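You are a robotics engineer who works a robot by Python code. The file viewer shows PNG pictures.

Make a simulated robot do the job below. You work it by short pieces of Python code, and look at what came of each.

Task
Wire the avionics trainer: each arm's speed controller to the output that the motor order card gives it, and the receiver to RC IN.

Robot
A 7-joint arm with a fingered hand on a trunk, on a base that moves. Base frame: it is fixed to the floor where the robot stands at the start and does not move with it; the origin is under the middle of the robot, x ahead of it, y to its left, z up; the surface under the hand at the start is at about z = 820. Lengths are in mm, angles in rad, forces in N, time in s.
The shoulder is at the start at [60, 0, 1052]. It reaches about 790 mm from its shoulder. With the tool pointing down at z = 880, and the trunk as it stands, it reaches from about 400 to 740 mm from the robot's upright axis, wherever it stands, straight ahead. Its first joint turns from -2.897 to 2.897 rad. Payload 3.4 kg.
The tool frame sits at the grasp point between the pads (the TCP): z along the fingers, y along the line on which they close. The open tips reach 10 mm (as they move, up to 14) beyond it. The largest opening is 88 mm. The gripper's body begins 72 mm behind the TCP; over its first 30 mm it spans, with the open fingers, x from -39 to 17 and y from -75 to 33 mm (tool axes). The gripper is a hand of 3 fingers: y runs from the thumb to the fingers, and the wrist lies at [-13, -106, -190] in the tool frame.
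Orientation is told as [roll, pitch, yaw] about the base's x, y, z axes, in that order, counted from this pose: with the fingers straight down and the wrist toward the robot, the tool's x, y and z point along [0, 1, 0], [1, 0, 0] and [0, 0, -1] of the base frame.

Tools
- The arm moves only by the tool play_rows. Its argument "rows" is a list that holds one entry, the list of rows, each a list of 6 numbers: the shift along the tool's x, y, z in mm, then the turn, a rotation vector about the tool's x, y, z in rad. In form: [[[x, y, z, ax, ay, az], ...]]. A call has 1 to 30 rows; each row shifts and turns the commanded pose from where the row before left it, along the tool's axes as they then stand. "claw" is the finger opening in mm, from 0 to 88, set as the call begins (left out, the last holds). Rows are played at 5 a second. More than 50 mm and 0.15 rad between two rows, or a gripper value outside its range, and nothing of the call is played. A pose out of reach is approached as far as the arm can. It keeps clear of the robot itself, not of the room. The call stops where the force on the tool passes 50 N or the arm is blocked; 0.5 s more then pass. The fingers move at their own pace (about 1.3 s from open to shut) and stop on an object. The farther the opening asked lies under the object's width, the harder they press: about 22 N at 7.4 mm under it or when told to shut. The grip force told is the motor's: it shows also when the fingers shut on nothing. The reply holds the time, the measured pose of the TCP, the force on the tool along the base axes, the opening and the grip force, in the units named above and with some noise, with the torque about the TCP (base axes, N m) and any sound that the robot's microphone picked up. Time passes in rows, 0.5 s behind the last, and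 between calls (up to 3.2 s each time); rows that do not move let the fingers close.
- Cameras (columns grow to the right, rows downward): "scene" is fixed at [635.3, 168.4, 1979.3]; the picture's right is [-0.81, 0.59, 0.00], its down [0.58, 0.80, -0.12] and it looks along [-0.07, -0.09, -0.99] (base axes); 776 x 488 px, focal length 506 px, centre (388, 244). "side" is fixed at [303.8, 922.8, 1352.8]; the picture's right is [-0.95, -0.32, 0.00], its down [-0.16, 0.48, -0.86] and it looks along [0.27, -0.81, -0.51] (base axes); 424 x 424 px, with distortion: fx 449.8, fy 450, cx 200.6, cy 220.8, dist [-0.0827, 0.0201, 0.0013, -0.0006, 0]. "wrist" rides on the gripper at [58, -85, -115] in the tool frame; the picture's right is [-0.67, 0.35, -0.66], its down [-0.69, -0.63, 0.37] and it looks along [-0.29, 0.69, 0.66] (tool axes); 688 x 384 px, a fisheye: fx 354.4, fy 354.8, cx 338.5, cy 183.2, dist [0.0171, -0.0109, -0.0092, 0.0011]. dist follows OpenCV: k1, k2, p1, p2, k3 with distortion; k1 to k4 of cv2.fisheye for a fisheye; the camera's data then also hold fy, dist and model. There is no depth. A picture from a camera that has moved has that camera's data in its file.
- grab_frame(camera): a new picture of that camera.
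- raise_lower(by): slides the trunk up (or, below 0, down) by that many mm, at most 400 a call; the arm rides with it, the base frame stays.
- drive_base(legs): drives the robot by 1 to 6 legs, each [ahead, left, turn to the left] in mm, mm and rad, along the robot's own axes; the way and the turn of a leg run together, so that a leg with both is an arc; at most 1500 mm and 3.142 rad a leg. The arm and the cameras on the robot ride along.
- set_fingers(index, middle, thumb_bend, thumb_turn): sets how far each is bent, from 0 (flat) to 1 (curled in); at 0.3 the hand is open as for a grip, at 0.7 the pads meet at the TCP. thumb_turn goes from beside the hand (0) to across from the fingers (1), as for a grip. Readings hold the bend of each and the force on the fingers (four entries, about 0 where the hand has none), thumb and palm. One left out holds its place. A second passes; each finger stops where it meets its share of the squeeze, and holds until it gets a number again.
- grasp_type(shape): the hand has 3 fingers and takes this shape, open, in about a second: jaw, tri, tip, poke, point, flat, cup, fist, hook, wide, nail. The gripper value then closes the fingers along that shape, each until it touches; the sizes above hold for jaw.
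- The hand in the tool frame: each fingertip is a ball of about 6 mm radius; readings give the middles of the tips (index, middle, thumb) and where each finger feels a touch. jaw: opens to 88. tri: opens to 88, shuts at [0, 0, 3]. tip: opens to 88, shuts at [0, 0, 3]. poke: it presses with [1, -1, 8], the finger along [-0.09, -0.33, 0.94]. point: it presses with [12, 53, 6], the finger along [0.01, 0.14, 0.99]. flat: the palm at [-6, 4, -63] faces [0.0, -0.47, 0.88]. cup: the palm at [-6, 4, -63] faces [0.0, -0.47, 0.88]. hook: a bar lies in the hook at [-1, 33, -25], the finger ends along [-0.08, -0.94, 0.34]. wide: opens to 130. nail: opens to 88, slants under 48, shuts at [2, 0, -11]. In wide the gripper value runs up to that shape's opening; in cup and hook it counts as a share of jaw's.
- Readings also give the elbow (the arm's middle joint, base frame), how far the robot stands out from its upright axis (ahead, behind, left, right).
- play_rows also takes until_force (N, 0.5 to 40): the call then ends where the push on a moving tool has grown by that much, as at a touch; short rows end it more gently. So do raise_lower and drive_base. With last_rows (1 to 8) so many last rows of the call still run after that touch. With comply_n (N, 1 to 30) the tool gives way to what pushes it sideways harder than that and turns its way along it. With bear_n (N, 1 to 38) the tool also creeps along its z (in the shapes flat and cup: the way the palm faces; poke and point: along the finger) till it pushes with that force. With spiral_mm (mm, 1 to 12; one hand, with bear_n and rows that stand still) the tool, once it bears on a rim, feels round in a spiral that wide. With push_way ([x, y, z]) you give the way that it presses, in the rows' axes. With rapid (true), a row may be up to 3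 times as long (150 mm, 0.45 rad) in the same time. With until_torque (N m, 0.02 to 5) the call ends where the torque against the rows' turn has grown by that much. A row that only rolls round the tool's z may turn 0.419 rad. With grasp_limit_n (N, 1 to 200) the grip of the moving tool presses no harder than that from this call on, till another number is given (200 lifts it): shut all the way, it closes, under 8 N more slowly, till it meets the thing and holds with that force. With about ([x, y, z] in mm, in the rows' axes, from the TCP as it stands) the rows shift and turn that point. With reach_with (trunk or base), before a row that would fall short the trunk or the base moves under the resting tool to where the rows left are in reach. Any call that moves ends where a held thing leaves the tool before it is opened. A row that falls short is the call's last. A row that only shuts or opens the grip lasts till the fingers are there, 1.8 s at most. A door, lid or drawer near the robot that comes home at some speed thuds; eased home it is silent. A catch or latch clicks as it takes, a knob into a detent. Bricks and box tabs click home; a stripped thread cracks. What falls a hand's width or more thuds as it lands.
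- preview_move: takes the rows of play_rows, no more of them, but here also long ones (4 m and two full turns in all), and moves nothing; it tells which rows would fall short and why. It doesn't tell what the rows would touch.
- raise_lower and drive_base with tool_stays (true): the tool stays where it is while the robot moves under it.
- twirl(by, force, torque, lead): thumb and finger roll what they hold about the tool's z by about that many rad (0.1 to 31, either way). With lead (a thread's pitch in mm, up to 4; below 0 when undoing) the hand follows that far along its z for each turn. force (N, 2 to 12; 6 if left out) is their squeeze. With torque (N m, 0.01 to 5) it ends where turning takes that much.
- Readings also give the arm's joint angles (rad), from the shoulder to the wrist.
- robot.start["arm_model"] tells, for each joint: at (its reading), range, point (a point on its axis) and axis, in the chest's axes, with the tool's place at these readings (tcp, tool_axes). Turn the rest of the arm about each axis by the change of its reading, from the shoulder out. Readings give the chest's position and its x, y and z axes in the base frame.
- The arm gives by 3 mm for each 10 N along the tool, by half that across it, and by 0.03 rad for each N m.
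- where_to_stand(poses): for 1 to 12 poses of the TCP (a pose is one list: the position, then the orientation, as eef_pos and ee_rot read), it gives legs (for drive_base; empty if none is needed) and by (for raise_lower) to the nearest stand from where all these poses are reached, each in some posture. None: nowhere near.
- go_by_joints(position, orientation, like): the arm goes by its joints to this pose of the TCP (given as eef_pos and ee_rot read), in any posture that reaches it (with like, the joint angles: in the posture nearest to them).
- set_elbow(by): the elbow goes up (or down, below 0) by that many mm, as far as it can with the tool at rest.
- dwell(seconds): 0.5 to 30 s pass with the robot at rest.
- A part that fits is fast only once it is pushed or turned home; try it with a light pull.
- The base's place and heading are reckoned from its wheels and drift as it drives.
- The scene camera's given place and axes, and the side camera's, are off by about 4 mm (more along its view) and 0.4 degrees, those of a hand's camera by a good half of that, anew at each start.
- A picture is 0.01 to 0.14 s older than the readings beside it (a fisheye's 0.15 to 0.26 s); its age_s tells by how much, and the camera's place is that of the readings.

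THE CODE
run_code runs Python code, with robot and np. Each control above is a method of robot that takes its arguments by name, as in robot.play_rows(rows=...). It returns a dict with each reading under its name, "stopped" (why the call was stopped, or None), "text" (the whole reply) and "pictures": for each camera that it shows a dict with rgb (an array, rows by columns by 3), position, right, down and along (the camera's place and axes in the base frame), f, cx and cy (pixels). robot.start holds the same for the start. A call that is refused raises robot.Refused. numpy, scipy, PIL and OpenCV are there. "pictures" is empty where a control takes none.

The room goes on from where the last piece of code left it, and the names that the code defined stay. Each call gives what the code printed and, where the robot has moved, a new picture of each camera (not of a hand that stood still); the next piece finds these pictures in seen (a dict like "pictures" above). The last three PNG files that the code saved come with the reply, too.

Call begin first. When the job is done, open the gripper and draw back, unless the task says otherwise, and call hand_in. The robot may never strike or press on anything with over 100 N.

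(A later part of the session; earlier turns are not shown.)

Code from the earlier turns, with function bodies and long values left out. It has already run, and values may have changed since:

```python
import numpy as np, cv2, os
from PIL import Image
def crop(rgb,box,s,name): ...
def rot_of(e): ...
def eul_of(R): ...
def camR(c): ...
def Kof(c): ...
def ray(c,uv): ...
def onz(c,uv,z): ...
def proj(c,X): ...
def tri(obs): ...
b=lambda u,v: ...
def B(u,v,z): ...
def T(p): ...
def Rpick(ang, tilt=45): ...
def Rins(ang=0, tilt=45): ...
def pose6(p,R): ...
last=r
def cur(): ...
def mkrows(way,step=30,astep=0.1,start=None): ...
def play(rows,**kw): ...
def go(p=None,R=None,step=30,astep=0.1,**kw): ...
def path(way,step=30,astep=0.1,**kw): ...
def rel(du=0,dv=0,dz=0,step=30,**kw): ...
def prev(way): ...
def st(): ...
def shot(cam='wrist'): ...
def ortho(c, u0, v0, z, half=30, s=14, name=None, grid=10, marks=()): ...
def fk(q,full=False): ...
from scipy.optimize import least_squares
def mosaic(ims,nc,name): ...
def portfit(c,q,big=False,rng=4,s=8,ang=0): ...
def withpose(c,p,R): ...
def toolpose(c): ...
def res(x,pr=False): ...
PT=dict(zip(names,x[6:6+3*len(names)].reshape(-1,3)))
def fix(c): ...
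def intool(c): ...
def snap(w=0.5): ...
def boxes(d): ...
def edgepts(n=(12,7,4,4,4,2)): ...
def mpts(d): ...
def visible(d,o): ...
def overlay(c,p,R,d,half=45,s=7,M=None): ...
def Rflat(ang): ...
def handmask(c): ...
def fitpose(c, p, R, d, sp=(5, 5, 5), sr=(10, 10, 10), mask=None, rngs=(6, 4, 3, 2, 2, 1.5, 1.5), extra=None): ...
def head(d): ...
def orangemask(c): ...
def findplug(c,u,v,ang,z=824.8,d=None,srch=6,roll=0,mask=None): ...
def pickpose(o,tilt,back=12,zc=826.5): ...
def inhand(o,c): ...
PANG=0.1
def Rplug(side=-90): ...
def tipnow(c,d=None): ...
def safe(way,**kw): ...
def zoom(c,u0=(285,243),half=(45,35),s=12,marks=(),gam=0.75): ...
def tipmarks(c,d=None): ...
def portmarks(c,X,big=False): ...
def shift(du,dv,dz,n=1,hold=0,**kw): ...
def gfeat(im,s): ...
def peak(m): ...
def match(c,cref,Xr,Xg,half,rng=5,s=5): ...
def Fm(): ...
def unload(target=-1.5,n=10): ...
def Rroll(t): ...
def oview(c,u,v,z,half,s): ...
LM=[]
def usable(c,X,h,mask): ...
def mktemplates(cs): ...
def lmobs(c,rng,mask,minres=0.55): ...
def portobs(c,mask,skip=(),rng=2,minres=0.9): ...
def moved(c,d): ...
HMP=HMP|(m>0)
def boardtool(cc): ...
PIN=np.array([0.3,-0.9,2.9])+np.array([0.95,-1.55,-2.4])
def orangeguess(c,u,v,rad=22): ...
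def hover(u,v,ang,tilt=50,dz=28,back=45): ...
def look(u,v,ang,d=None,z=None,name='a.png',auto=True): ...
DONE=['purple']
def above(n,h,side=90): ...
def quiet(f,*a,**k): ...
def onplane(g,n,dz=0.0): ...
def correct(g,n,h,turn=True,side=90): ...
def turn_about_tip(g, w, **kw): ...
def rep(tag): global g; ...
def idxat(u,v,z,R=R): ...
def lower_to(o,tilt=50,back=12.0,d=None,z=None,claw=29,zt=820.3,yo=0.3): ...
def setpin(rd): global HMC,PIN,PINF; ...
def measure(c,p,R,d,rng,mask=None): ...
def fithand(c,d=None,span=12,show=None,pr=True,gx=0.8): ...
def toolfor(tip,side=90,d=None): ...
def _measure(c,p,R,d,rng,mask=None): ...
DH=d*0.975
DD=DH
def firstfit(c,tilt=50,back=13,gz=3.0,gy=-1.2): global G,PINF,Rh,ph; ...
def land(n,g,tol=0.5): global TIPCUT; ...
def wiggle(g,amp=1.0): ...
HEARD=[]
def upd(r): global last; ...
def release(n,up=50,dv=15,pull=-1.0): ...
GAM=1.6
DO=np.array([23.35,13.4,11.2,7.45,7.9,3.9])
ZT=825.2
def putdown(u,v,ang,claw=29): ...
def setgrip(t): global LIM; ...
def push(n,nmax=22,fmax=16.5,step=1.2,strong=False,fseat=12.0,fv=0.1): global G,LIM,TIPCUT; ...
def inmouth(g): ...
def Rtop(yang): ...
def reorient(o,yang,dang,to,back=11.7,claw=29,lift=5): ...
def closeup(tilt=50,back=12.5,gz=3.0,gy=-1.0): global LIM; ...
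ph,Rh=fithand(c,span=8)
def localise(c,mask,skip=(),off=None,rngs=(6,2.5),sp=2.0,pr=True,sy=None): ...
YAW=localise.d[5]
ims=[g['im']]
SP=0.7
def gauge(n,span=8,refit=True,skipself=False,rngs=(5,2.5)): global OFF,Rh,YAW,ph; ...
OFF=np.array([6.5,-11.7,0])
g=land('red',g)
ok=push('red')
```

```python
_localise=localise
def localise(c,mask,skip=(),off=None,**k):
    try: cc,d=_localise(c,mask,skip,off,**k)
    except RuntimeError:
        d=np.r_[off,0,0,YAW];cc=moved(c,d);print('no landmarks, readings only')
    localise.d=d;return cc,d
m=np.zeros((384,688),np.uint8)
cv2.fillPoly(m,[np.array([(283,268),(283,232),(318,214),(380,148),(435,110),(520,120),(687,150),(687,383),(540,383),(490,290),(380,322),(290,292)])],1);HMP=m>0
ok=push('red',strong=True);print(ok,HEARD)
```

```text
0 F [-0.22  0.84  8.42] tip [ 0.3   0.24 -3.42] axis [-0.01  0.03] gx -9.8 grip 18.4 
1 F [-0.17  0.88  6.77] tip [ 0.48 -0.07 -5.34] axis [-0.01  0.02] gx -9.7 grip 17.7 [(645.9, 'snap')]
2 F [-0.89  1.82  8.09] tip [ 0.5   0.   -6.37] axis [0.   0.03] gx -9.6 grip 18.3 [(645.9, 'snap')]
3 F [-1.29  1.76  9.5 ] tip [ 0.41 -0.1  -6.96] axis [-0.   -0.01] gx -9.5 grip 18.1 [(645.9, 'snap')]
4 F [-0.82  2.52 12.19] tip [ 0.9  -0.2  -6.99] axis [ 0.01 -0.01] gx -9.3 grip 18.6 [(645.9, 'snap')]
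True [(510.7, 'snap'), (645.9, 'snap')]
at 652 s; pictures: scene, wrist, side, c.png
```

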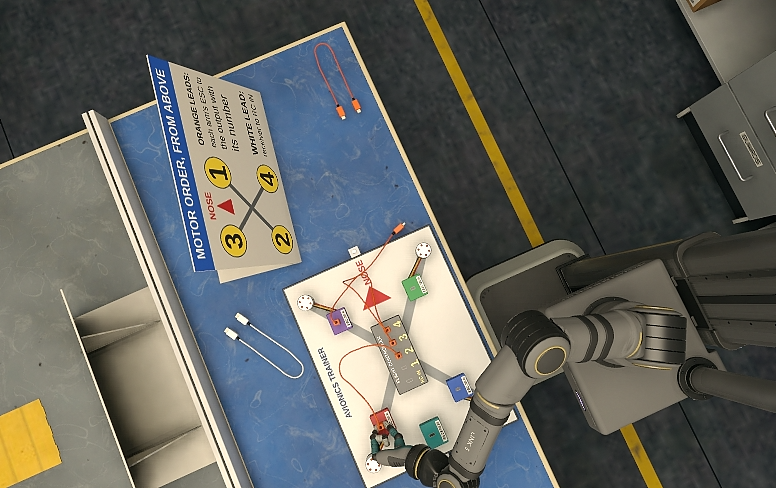

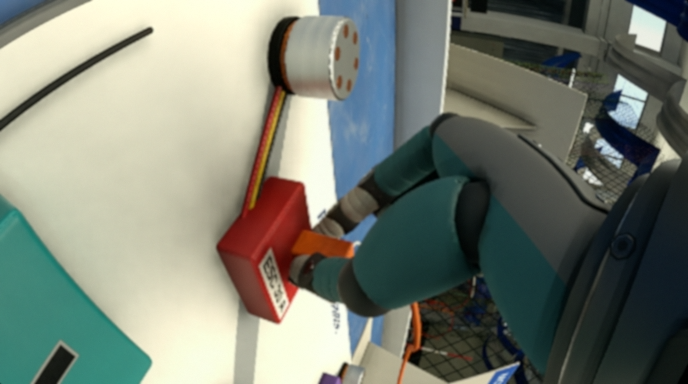

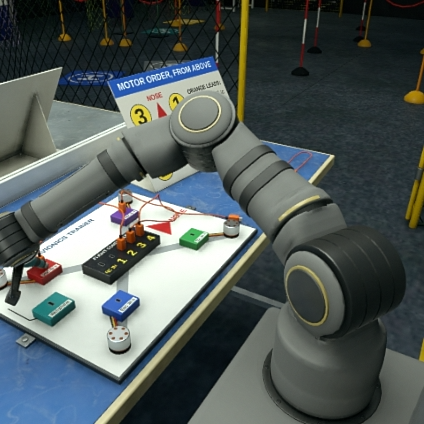

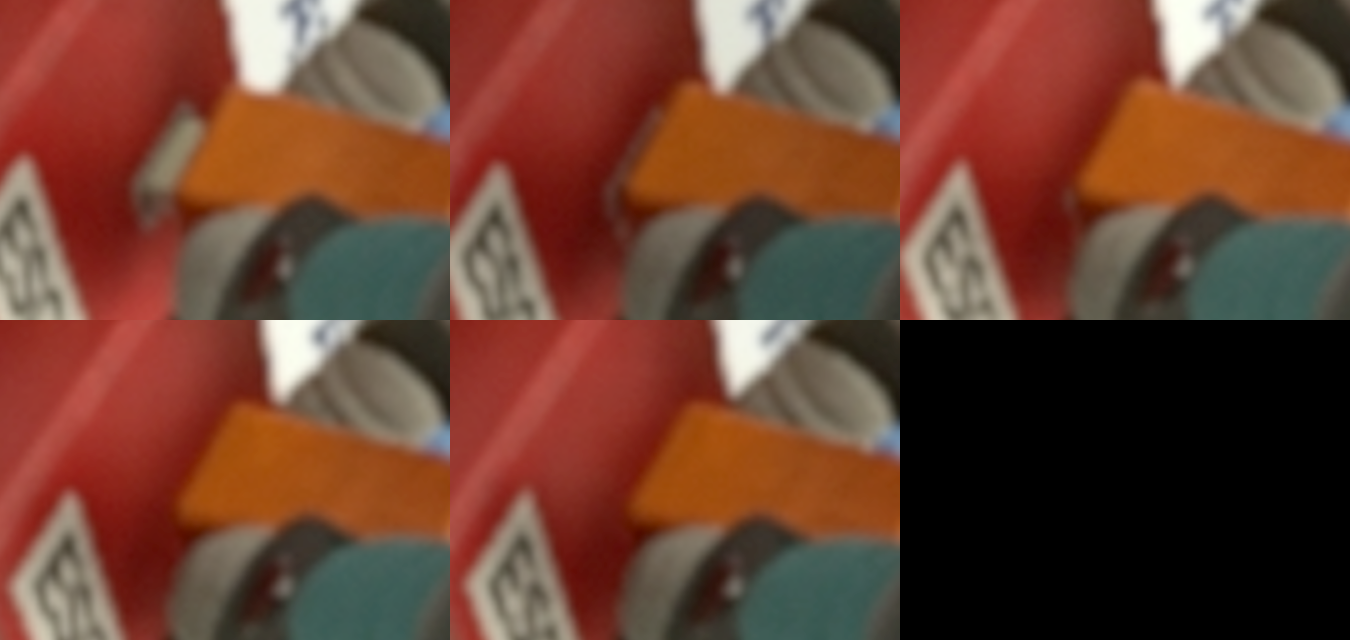

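```python
release('red');LIM=10
safe([(B(660,540,1010),Rroll(-15)),(B(580,480,1010),Rroll(0))]);st()
r=upd(robot.drive_base(legs=[[-20,-370,0]]));print(T(r['chest position']),r['robot x, y, heading'])
safe([(B(500,110,900),Rroll(0))]);st();c=snap()
mosaic([ortho(c,500,170,829,(70,70),6,grid=20)],1,'a.png')
```

```text
pull [ 1.44  1.33 -0.46]
t 658.9 TCP(uvz) [698.74 564.82 875.3 ] zax [ 0.   -0.66 -0.75] yax [ 1.    0.02 -0.01] F [0.29 0.39 0.  ] w 26.5 g 0.1
   q [-2.639, -1.1, -2.072, 1.62, -2.035, 1.302, 0.976] elbow [ 386.81  477.35 1151.4 ] tips [0.6, 20.8, 4.4] [0.0, -20.7, 3.3]
t 663.4 TCP(uvz) [ 582.19  473.9  1006.8 ] zax [ 0.01  0.   -1.  ] yax [ 1.   -0.    0.01] F [-0.12  0.08  0.1 ] w 26.5 g 0.2
   q [-1.555, -1.141, -1.29, 2.03, -1.414, 1.051, 0.607] elbow [ 189.68  337.   1165.8 ] tips [0.6, 20.8, 4.4] [0.0, -20.7, 3.3]
[  85.5   196.57 1048.9 ] [122.2, 175.6, -0.204]
t 667.5 TCP(uvz) [497.67 110.18 902.  ] zax [-0.  0. -1.] yax [ 1.    0.01 -0.  ] F [ 1.26 -0.14 -0.5 ] w 26.5 g 0.1
   q [-1.311, -1.134, -1.491, 2.416, -1.679, 0.789, 0.803] elbow [ 120.64  -40.4  1163.4 ] tips [0.6, 20.8, 4.4] [0.0, -20.7, 3.3]
at 668 s; pictures: scene, wrist, side, b.png, a.png
```

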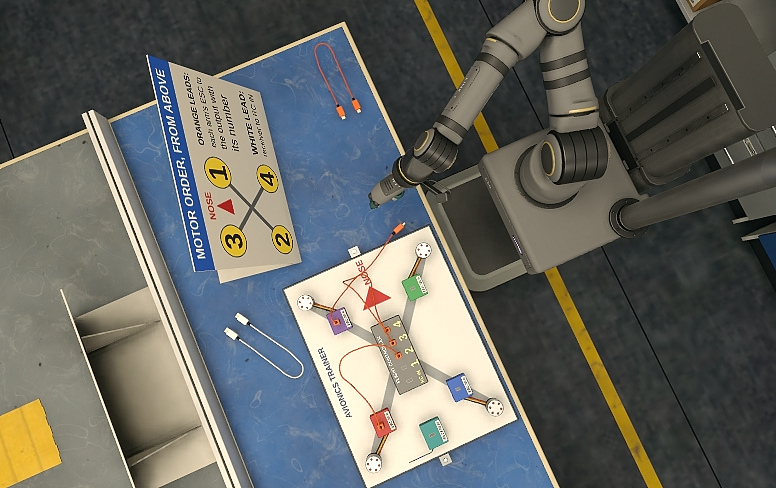

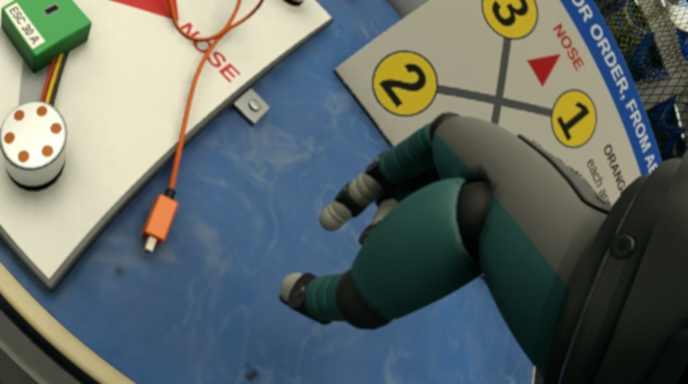

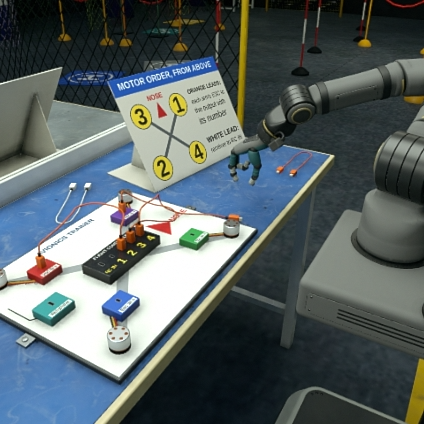

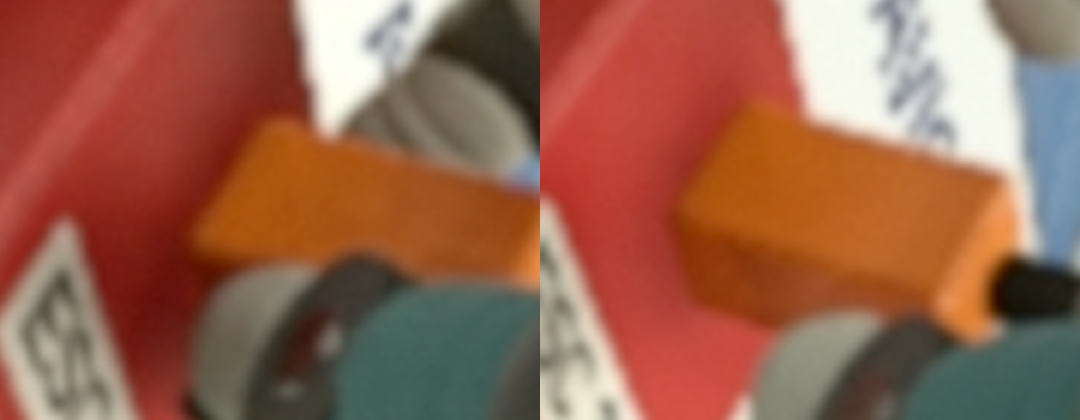

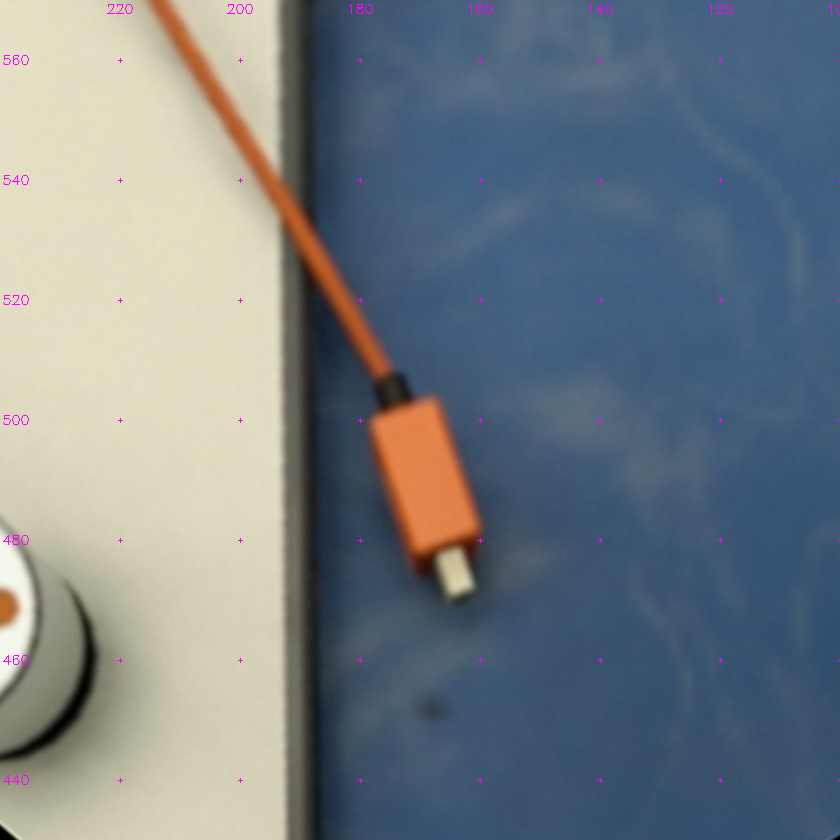

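```python
import inspect
print(DO,DD,DH,PIN,GAM,ZT,OFF,YAW,PANG)
c=snap();Image.fromarray(c['rgb']).resize((1376,768),Image.BICUBIC).save('a.png')
s=shot('scene');Image.fromarray(s['rgb']).resize((1552,976),Image.BICUBIC).save('b.png')
s2=shot('side');Image.fromarray(s2['rgb']).resize((848,848),Image.BICUBIC).save('c.png')
```

```text
[23.35 13.4  11.2   7.45  7.9   3.9 ] [22.83 12.86 11.47  7.67  7.74  3.82] [22.83 12.86 11.47  7.67  7.74  3.82] [ 1.72 -2.51  0.32] 1.6 825.2 [  6.41 -11.05   0.  ] -11.406712082797227 0.1
at 668 s; pictures: scene, wrist, side, a.png, b.png, c.png
```

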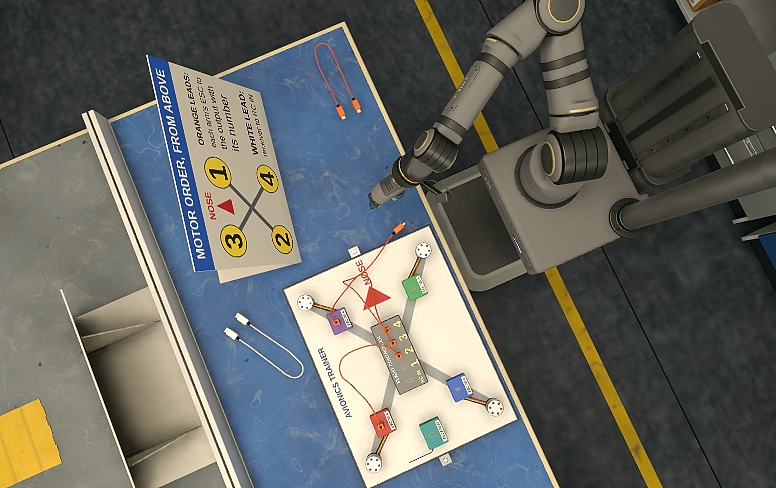

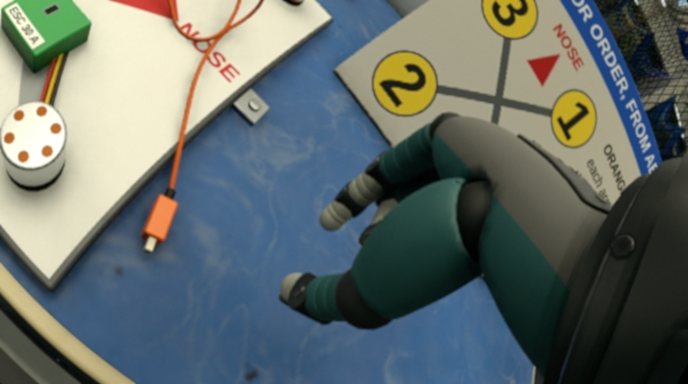

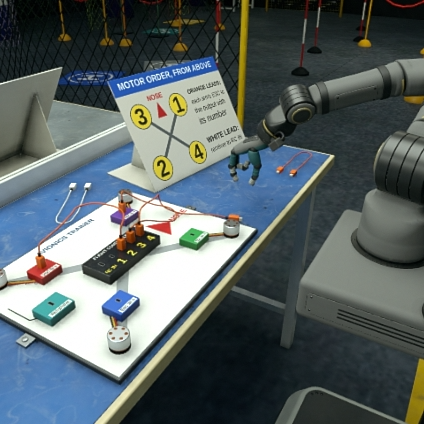

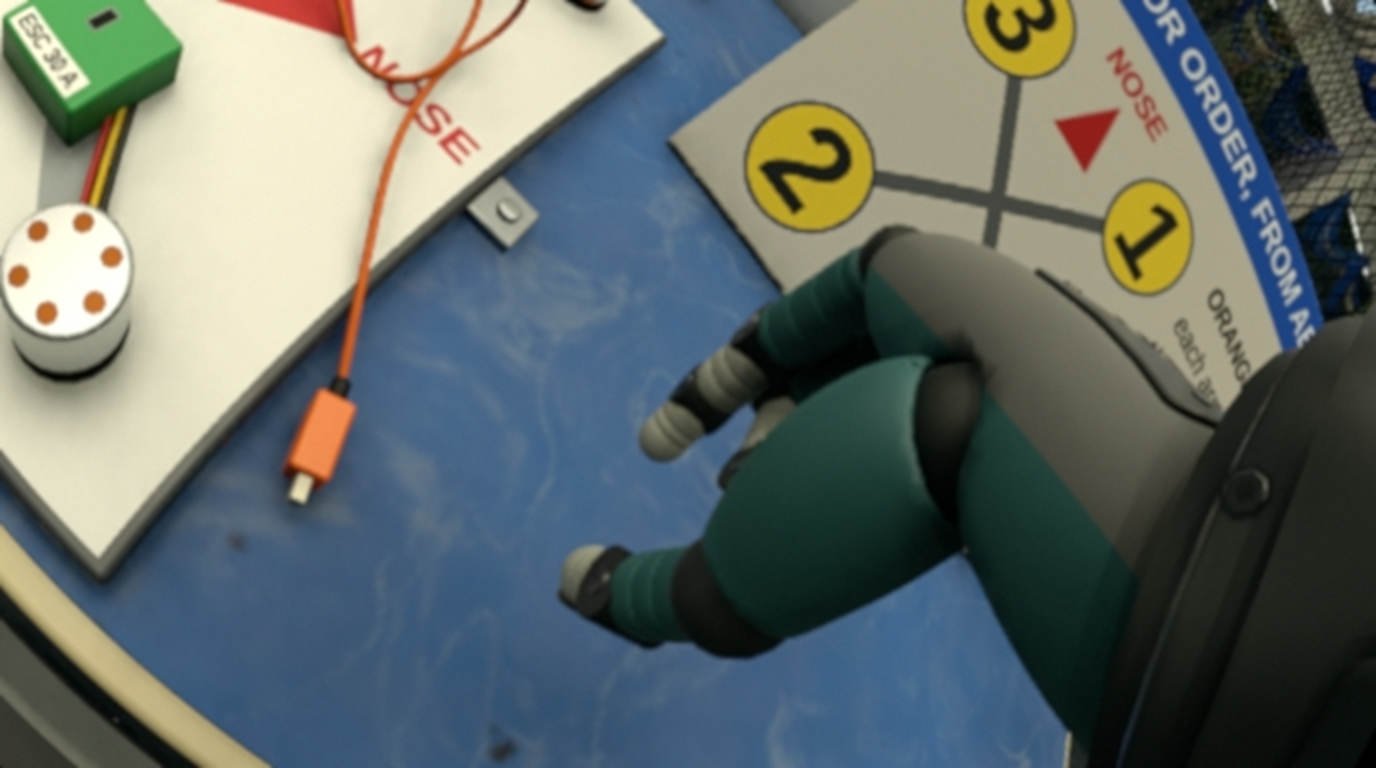

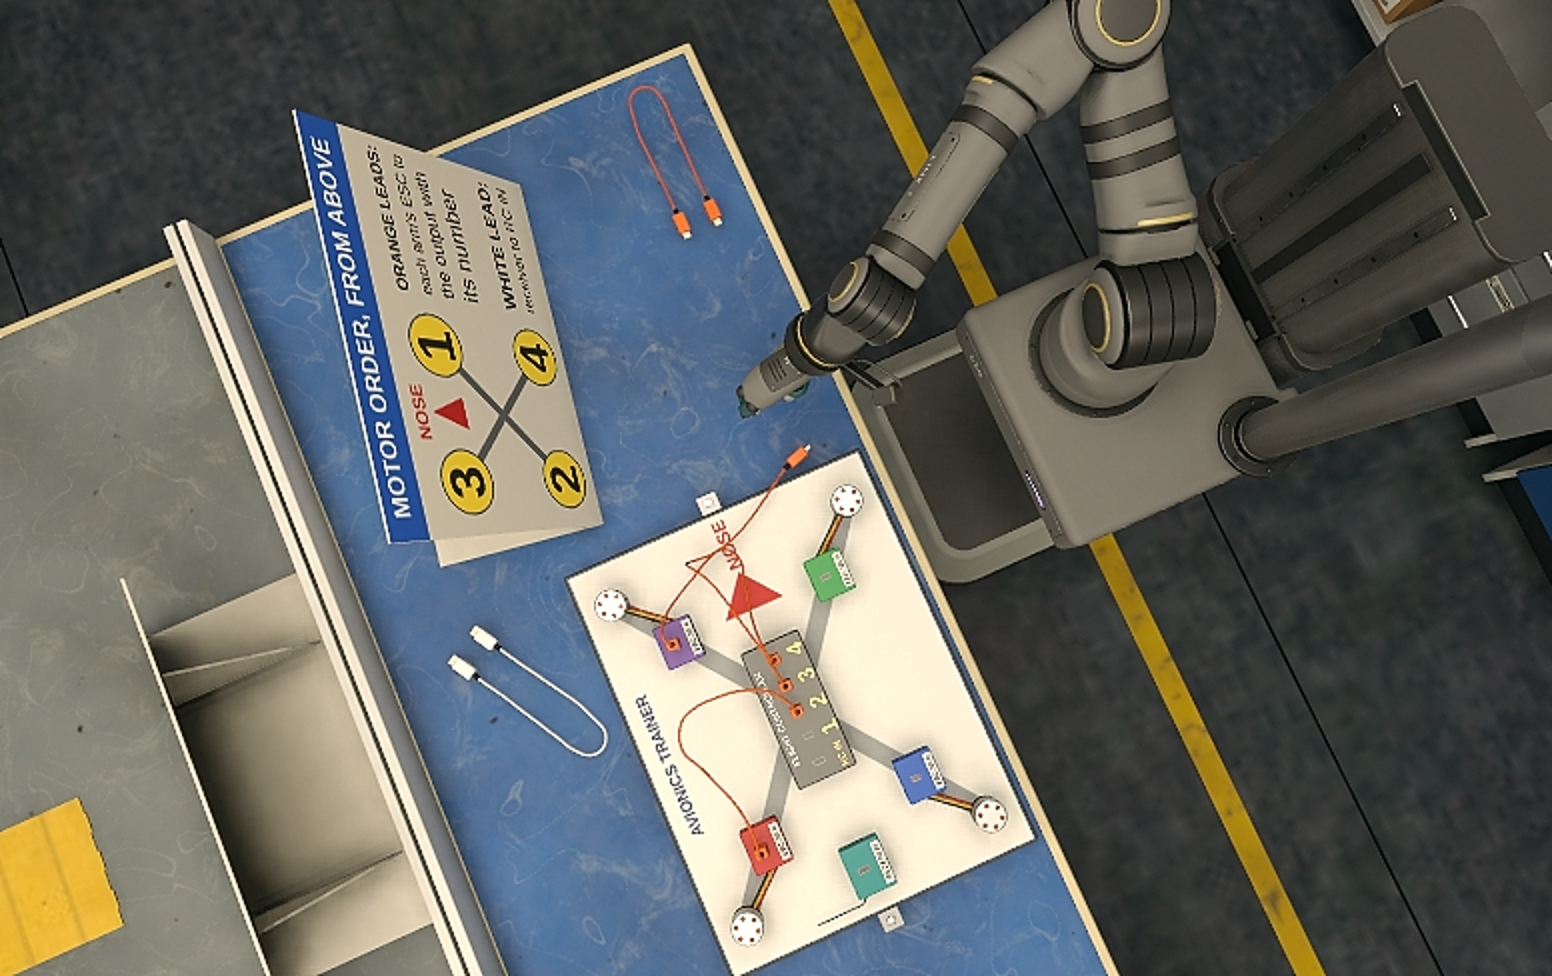

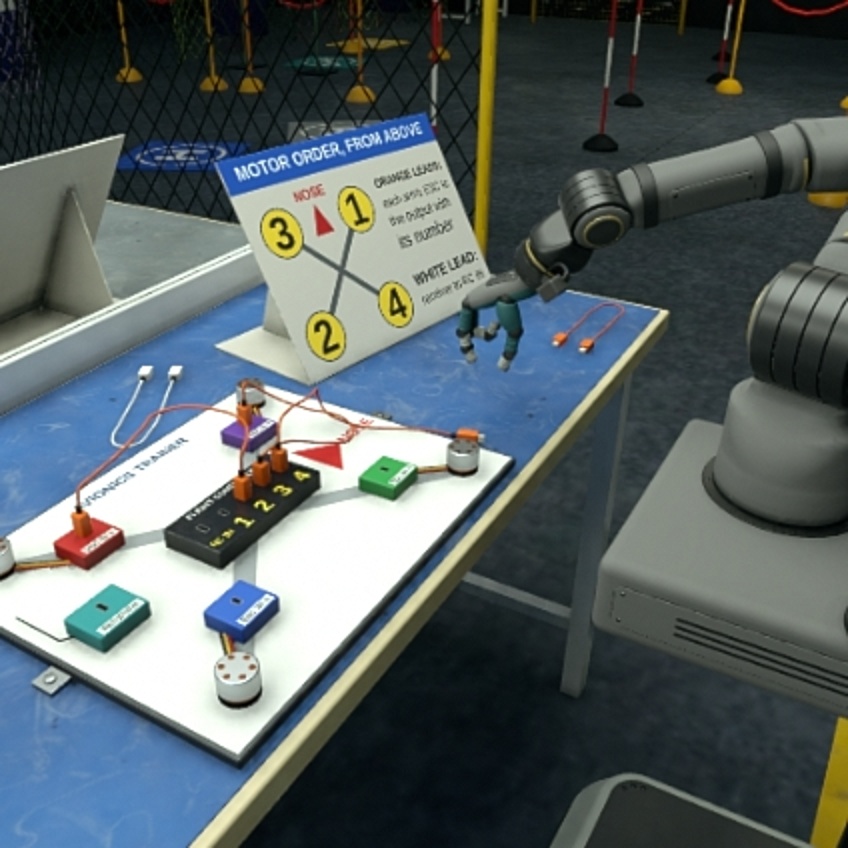

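```python
o=findplug(c,478,165,197,z=827.2,roll=90,srch=4)
o2=findplug(c,478,165,197,z=826.0,roll=0,srch=4)
R=Rtop(107)
way=[(B(490,150,900),Rtop(50)),(B(490,160,875),R)]
print(prev(way))
safe(way,step=20,astep=0.12);c=snap();st()
o=findplug(c,*T(o[0])[:2],197,z=827.2,roll=90,srch=4)
mosaic([overlay(c,o[0],o[1],DO,M=o[2],s=6),ortho(c,488,172,832.7,45,6)],2,'a.png')
```

```text
plug front [477.76 165.5  827.17] head -161.8 74 57
plug front [478.24 166.59 825.99] head -161.6 41 36
every row is in reach
fingertips at the last pose, as now bent (base frame): [[512.0, 74.0, 870.0], [521.0, 51.0, 914.0], [516.0, 34.0, 871.0]]
t 672.9 TCP(uvz) [491.93 160.28 873.9 ] zax [ 0. -0. -1.] yax [-0.29  0.96 -0.  ] F [ 0.17  0.15 -0.44] w 26.5 g 0.1
   q [-1.833, -1.199, -1.777, 1.798, -0.572, 1.279, -1.641] elbow [ 246.22  -30.98 1135.9 ] tips [0.6, 20.8, 4.4] [0.0, -20.7, 3.3]
plug front [482.19 163.47 827.18] head -161.4 66 57
at 673 s; pictures: scene, wrist, side, a.png
```

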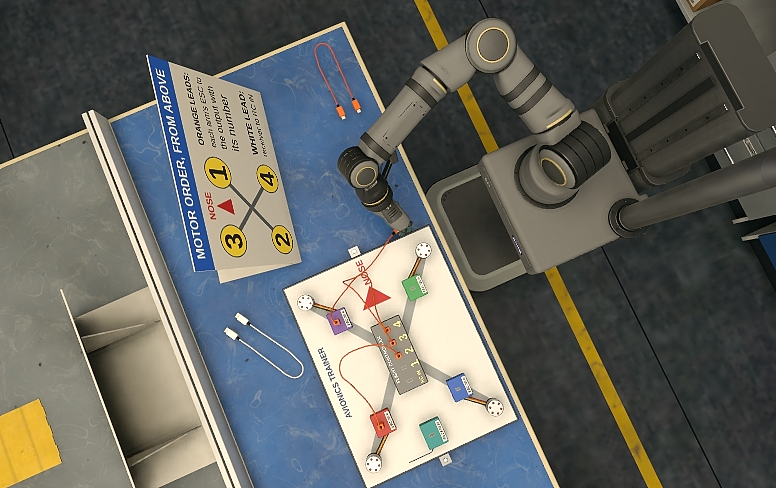

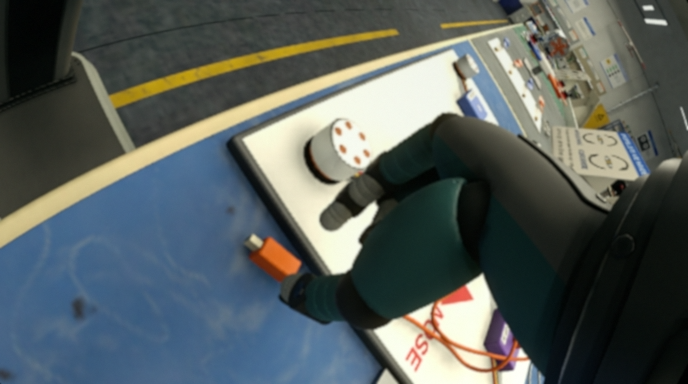

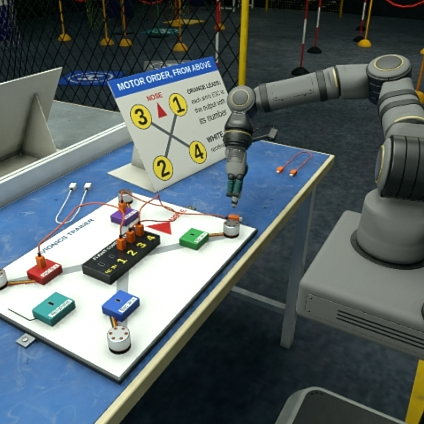

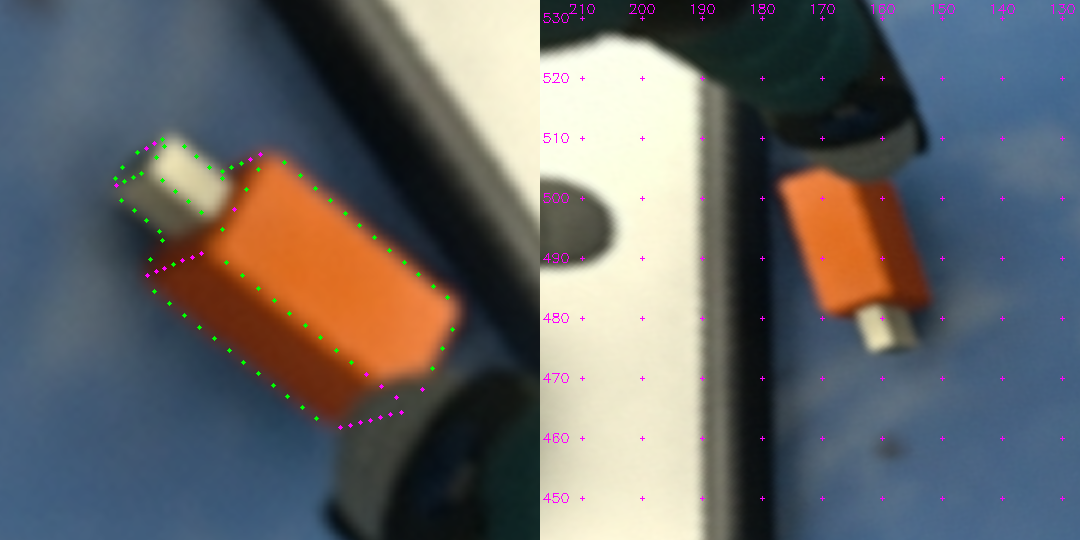

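```python
R=Rtop(108);idx=np.array([0.6,20.8,4.4])
safe([(B(488,179,843)-R@idx,R)],step=10);c=snap();st();o=findplug(c,*T(o[0])[:2],198,z=827.2,roll=90,srch=3)
im1=ortho(c,490,172,832.7,40,6);print('index',T(c['tool'][0]+c['tool'][1]@idx))
mosaic([overlay(c,o[0],o[1],DO,M=o[2],s=6)[30:510,30:510],im1],2,'a.png')
```

```text
t 674.5 TCP(uvz) [494.05 158.48 847.3 ] zax [-0.01  0.   -1.  ] yax [-0.31  0.95  0.  ] F [ 0.09 -0.2  -0.11] w 26.5 g 0.1
   q [-1.895, -1.197, -1.887, 1.761, -0.55, 1.239, -1.728] elbow [ 257.81  -21.06 1134.4 ] tips [0.6, 20.8, 4.4] [0.0, -20.7, 3.3]
plug front [481.27 163.05 827.16] head -161.4 71 59
index [488.26 178.92 842.8 ]
at 674 s; pictures: scene, wrist, side, a.png
```

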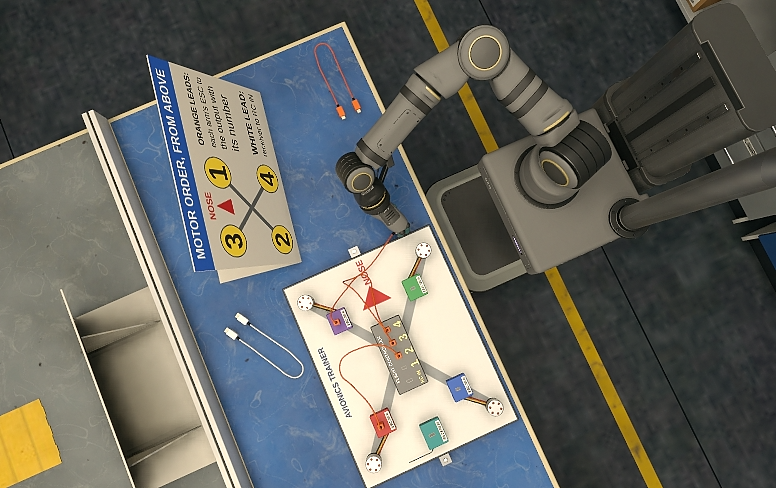

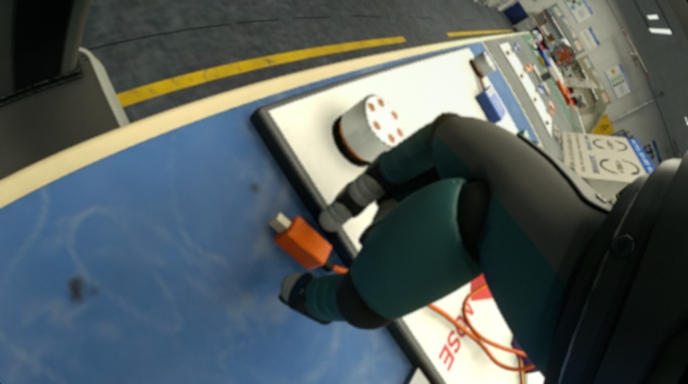

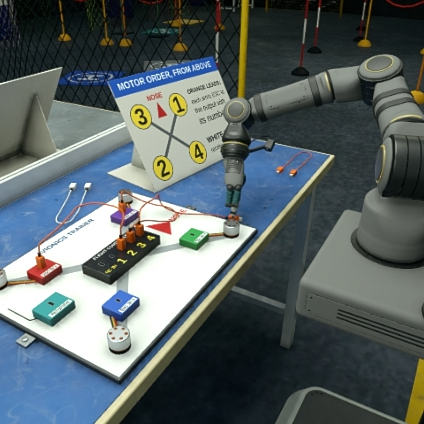

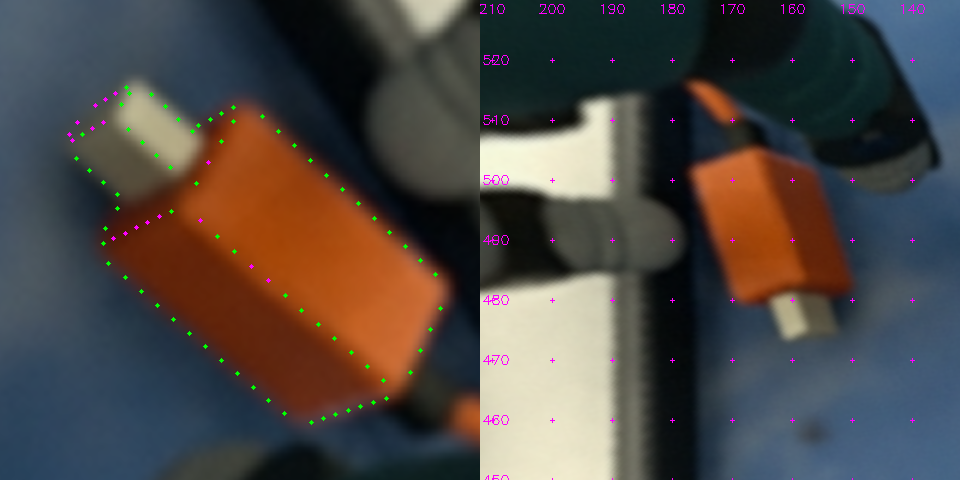

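```python
shift(0.5,-1.5,0)
r=shift(0,0,-11.5,n=12,until_force=2);st();print(r['stopped'],last.get('touch'));c1=snap(0)
r=shift(4,-12,0,n=10,until_force=3);st();c2=snap()
mosaic([zoom(k,u0=(305,250),half=(55,45),s=6,gam=0.8) for k in(c1,c2)],2,'a.png')
for roll,z in((0,826.0),(90,827.2)):
    o=findplug(c2,485,151,200,z=z,roll=roll,srch=6)
```

```text
t 677.7 TCP(uvz) [493.36 158.85 836.7 ] zax [-0.01  0.   -1.  ] yax [-0.31  0.95  0.  ] F [-0.34  0.13 -0.4 ] w 26.9 g 0.2
   q [-1.904, -1.216, -1.908, 1.758, -0.565, 1.225, -1.735] elbow [ 259.8   -23.19 1130.9 ] tips [0.6, 20.8, 4.4] [0.0, -20.7, 3.3]
None None
t 680.2 TCP(uvz) [498.98 144.91 834.  ] zax [-0.01  0.   -1.  ] yax [-0.31  0.95  0.  ] F [0.09 0.53 0.1 ] w 26.9 g 0.1
   q [-1.906, -1.23, -1.915, 1.707, -0.569, 1.258, -1.765] elbow [ 260.6  -26.5 1126.4] tips [0.6, 20.8, 4.4] [0.0, -20.7, 3.3]
plug front [487.24 150.19 826.  ] head -158.6 41 33
plug front [486.9  147.45 827.2 ] head -158.2 42 36
at 681 s; pictures: scene, wrist, side, a.png
```

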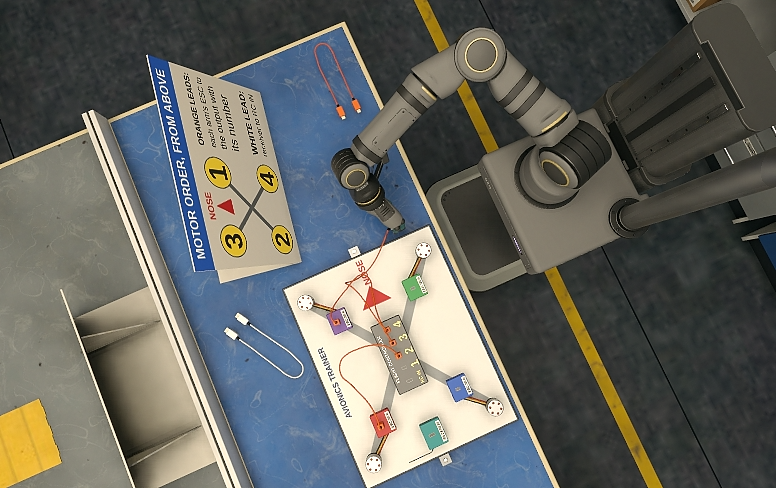

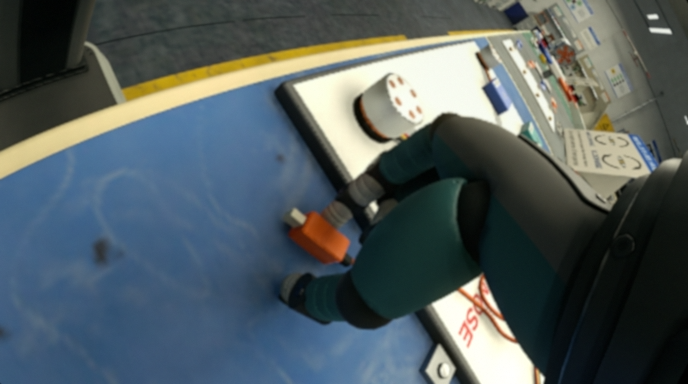

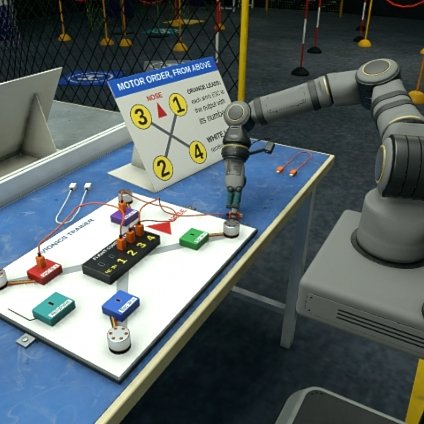

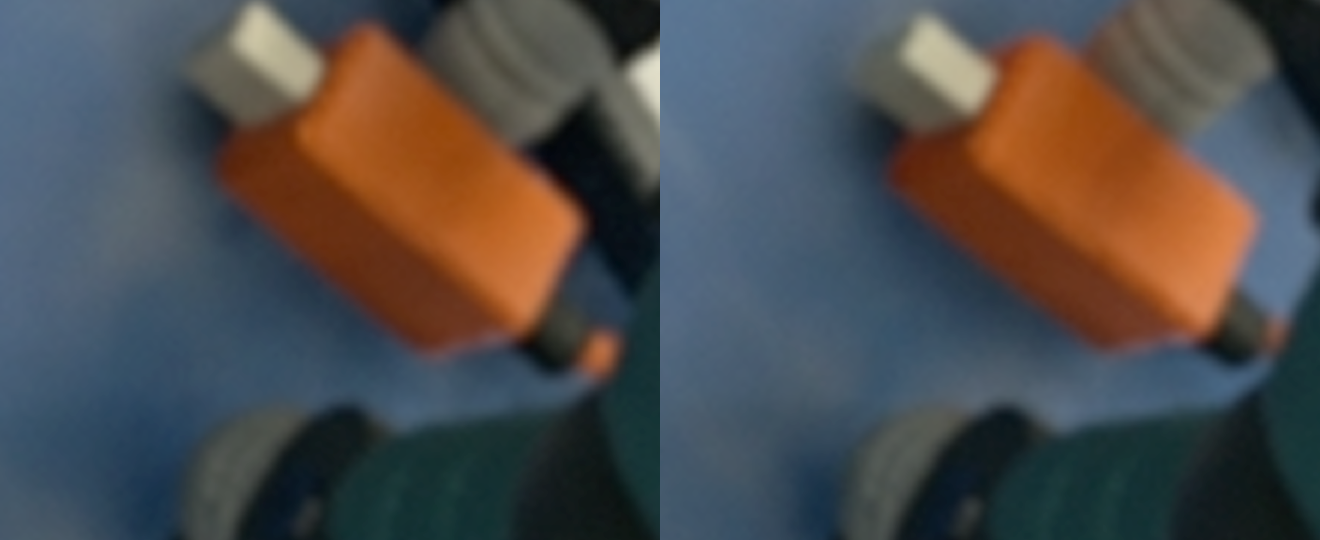

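```python
shift(-2,6,4,n=2);c=snap();best=None
for a in(198,204,210):
    o=findplug(c,484,150,a,z=827.2,roll=90,srch=4)
    if best is None or o[3]['inl']>best[3]['inl']: best=o
o=best
mosaic([overlay(c,o[0],o[1],DO,M=o[2],s=6),ortho(c,490,160,827,45,6)],2,'a.png')
way=[(B(490,160,900),Rtop(110)),(B(480,250,960),Rtop(70)),(B(480,380,950),Rtop(20)),(B(490,450,900),Rtop(0)),(B(490,450,843),Rtop(0)),(B(490,440,880),Rpick(90,25)),(B(490,445,841),Rpick(90,50))]
print(prev(way))
print(prev(way+[(B(490,470,920),Rpick(45,25)),(B(500,520,920),Rpick(0,0)),(B(515,541,880),Rins(0,50))]))
print(Rins(0,50).round(2),Rpick(0,-40).round(2),Rpick(180,40).round(2))
```

```text
plug front [486.12 148.9  827.15] head -157.9 68 53
plug front [486.12 148.9  827.15] head -157.9 68 53
plug front [486.12 148.9  827.15] head -157.9 68 53
every row is in reach
fingertips at the last pose, as now bent (base frame): [[593.0, 331.0, 837.0], [562.0, 299.0, 860.0], [553.0, 339.0, 838.0]]
every row is in reach
fingertips at the last pose, as now bent (base frame): [[624.0, 440.0, 876.0], [597.0, 423.0, 914.0], [615.0, 400.0, 876.0]]
[[-0.75  0.21  0.63]
 [ 0.16  0.98 -0.13]
 [-0.64 -0.   -0.77]] [[ 0.75 -0.21 -0.63]
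 [-0.16 -0.98  0.13]
 [-0.64 -0.   -0.77]] [[-0.75  0.21 -0.63]
 [ 0.16  0.98  0.13]
 [ 0.64  0.   -0.77]]
at 682 s; pictures: scene, wrist, side, a.png
```

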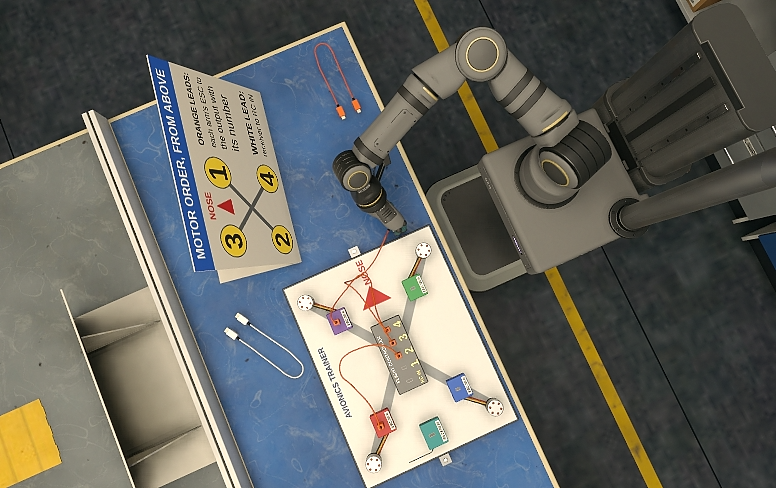

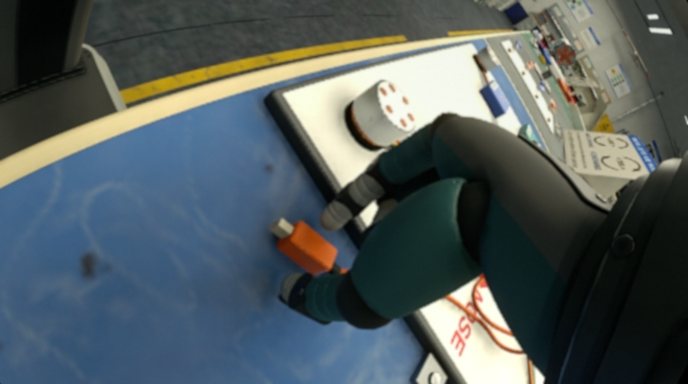

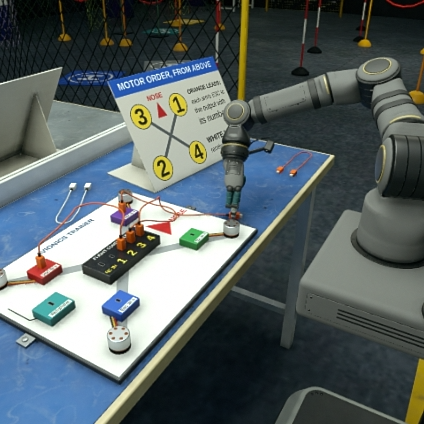

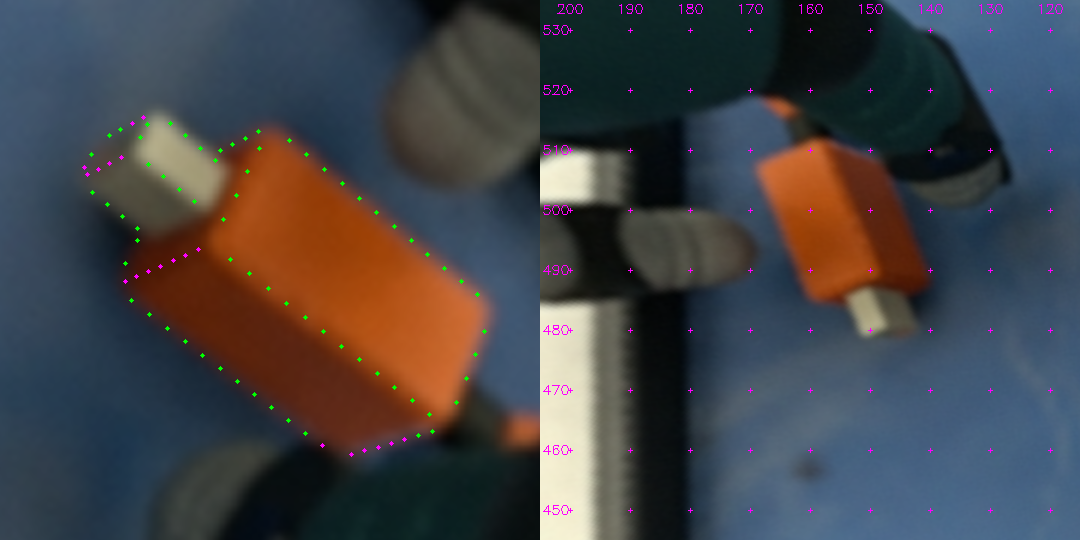

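```python
R=Rtop(112);g_=o[0]-11.5*o[1][:,0];g_[2]=836.5
safe([(g_,R)],step=6,claw=25)
quiet(shift,0,0,-10,n=10,until_force=2.5);st();shift(0,0,1.2)
LIM=10;r=play([[0]*6]*8,claw=0,grasp_limit_n=10);print('grip',r['grasp_force'],r['gripper_width']);setgrip(10);shift(0,0,12,n=3);c1=snap();st()
mosaic([zoom(c1,u0=(310,250),half=(55,45),s=8,gam=0.8)],1,'a.png')
```

```text
t 685.1 TCP(uvz) [497.09 151.87 830.6 ] zax [ 0.01 -0.   -1.  ] yax [-0.37  0.93 -0.  ] F [-0.31  0.04  2.5 ] w 22.3 g 0.1
   q [-1.943, -1.187, -1.957, 1.719, -0.529, 1.243, -1.829] elbow [ 266.47  -15.13 1136.9 ] tips [0.3, 18.5, 4.2] [-0.8, -19.9, 3.1]
grip 10.1 3.7
t 689.5 TCP(uvz) [496.12 151.15 842.9 ] zax [ 0.01 -0.   -1.  ] yax [-0.37  0.93 -0.  ] F [ 0.07  0.09 -0.36] w 3.7 g 9.1
   q [-1.929, -1.164, -1.93, 1.726, -0.513, 1.262, -1.819] elbow [ 265.69  -23.47 1140.2 ] tips [1.0, 7.9, 4.1] [-0.3, -12.7, 1.4]
at 690 s; pictures: scene, wrist, side, a.png
```

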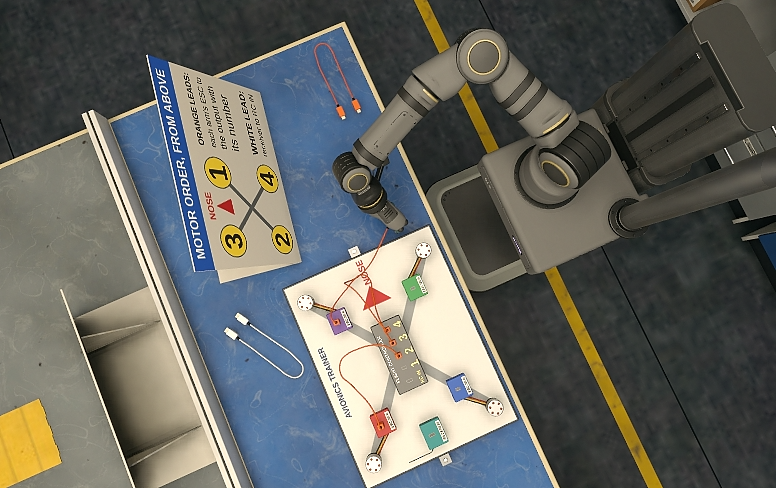

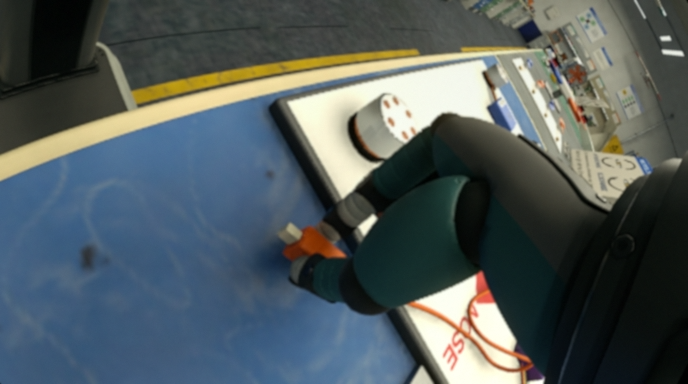

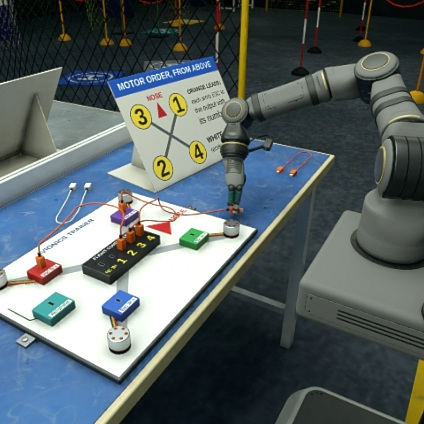

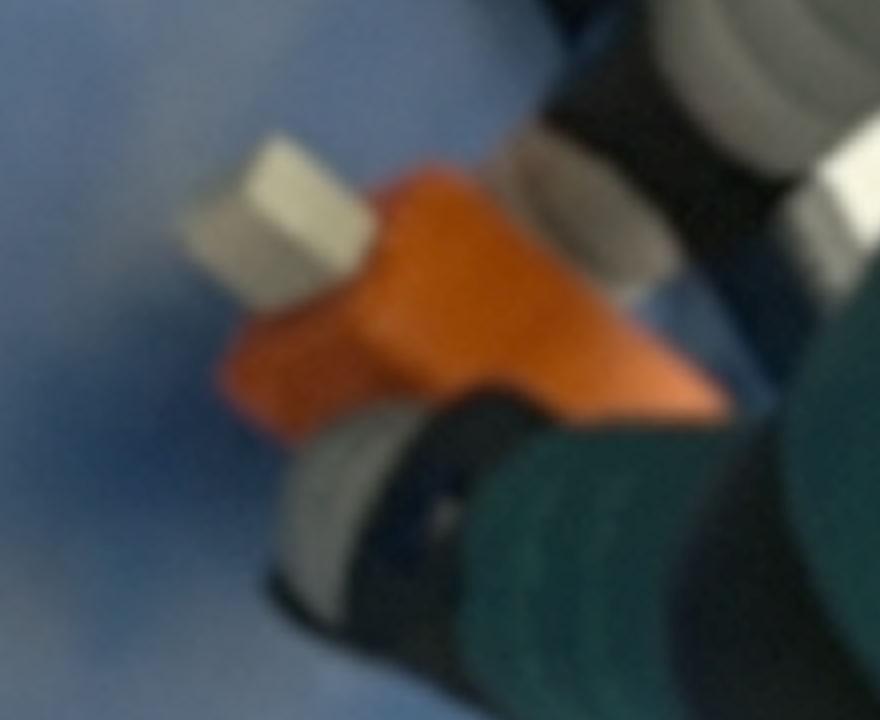

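```python
way=[(B(495,165,930),Rtop(110)),(B(470,260,980),Rtop(70)),(B(460,380,970),Rtop(25)),(B(480,470,920),Rtop(0))]
r=safe(way,step=15,astep=0.1,until_force=4);print(r['stopped']);c=snap();st()
s=shot('scene');crop(s['rgb'],(270,200,550,488),4,'a.png');s2=shot('side');crop(s2['rgb'],(0,130,300,400),4,'b.png')
```

```text
None
t 707.5 TCP(uvz) [481.47 471.1  918.8 ] zax [-0. -0. -1.] yax [ 1.    0.01 -0.  ] F [ 0.2   0.36 -0.49] w 4.3 g 10.1
   q [-0.81, 0.237, 0.024, 2.073, -0.951, 0.585, 1.585] elbow [ 209.46  268.93 1294.  ] tips [1.8, 8.2, 3.7] [1.9, -10.5, 1.9]
at 707 s; pictures: scene, wrist, side, a.png, b.png
```

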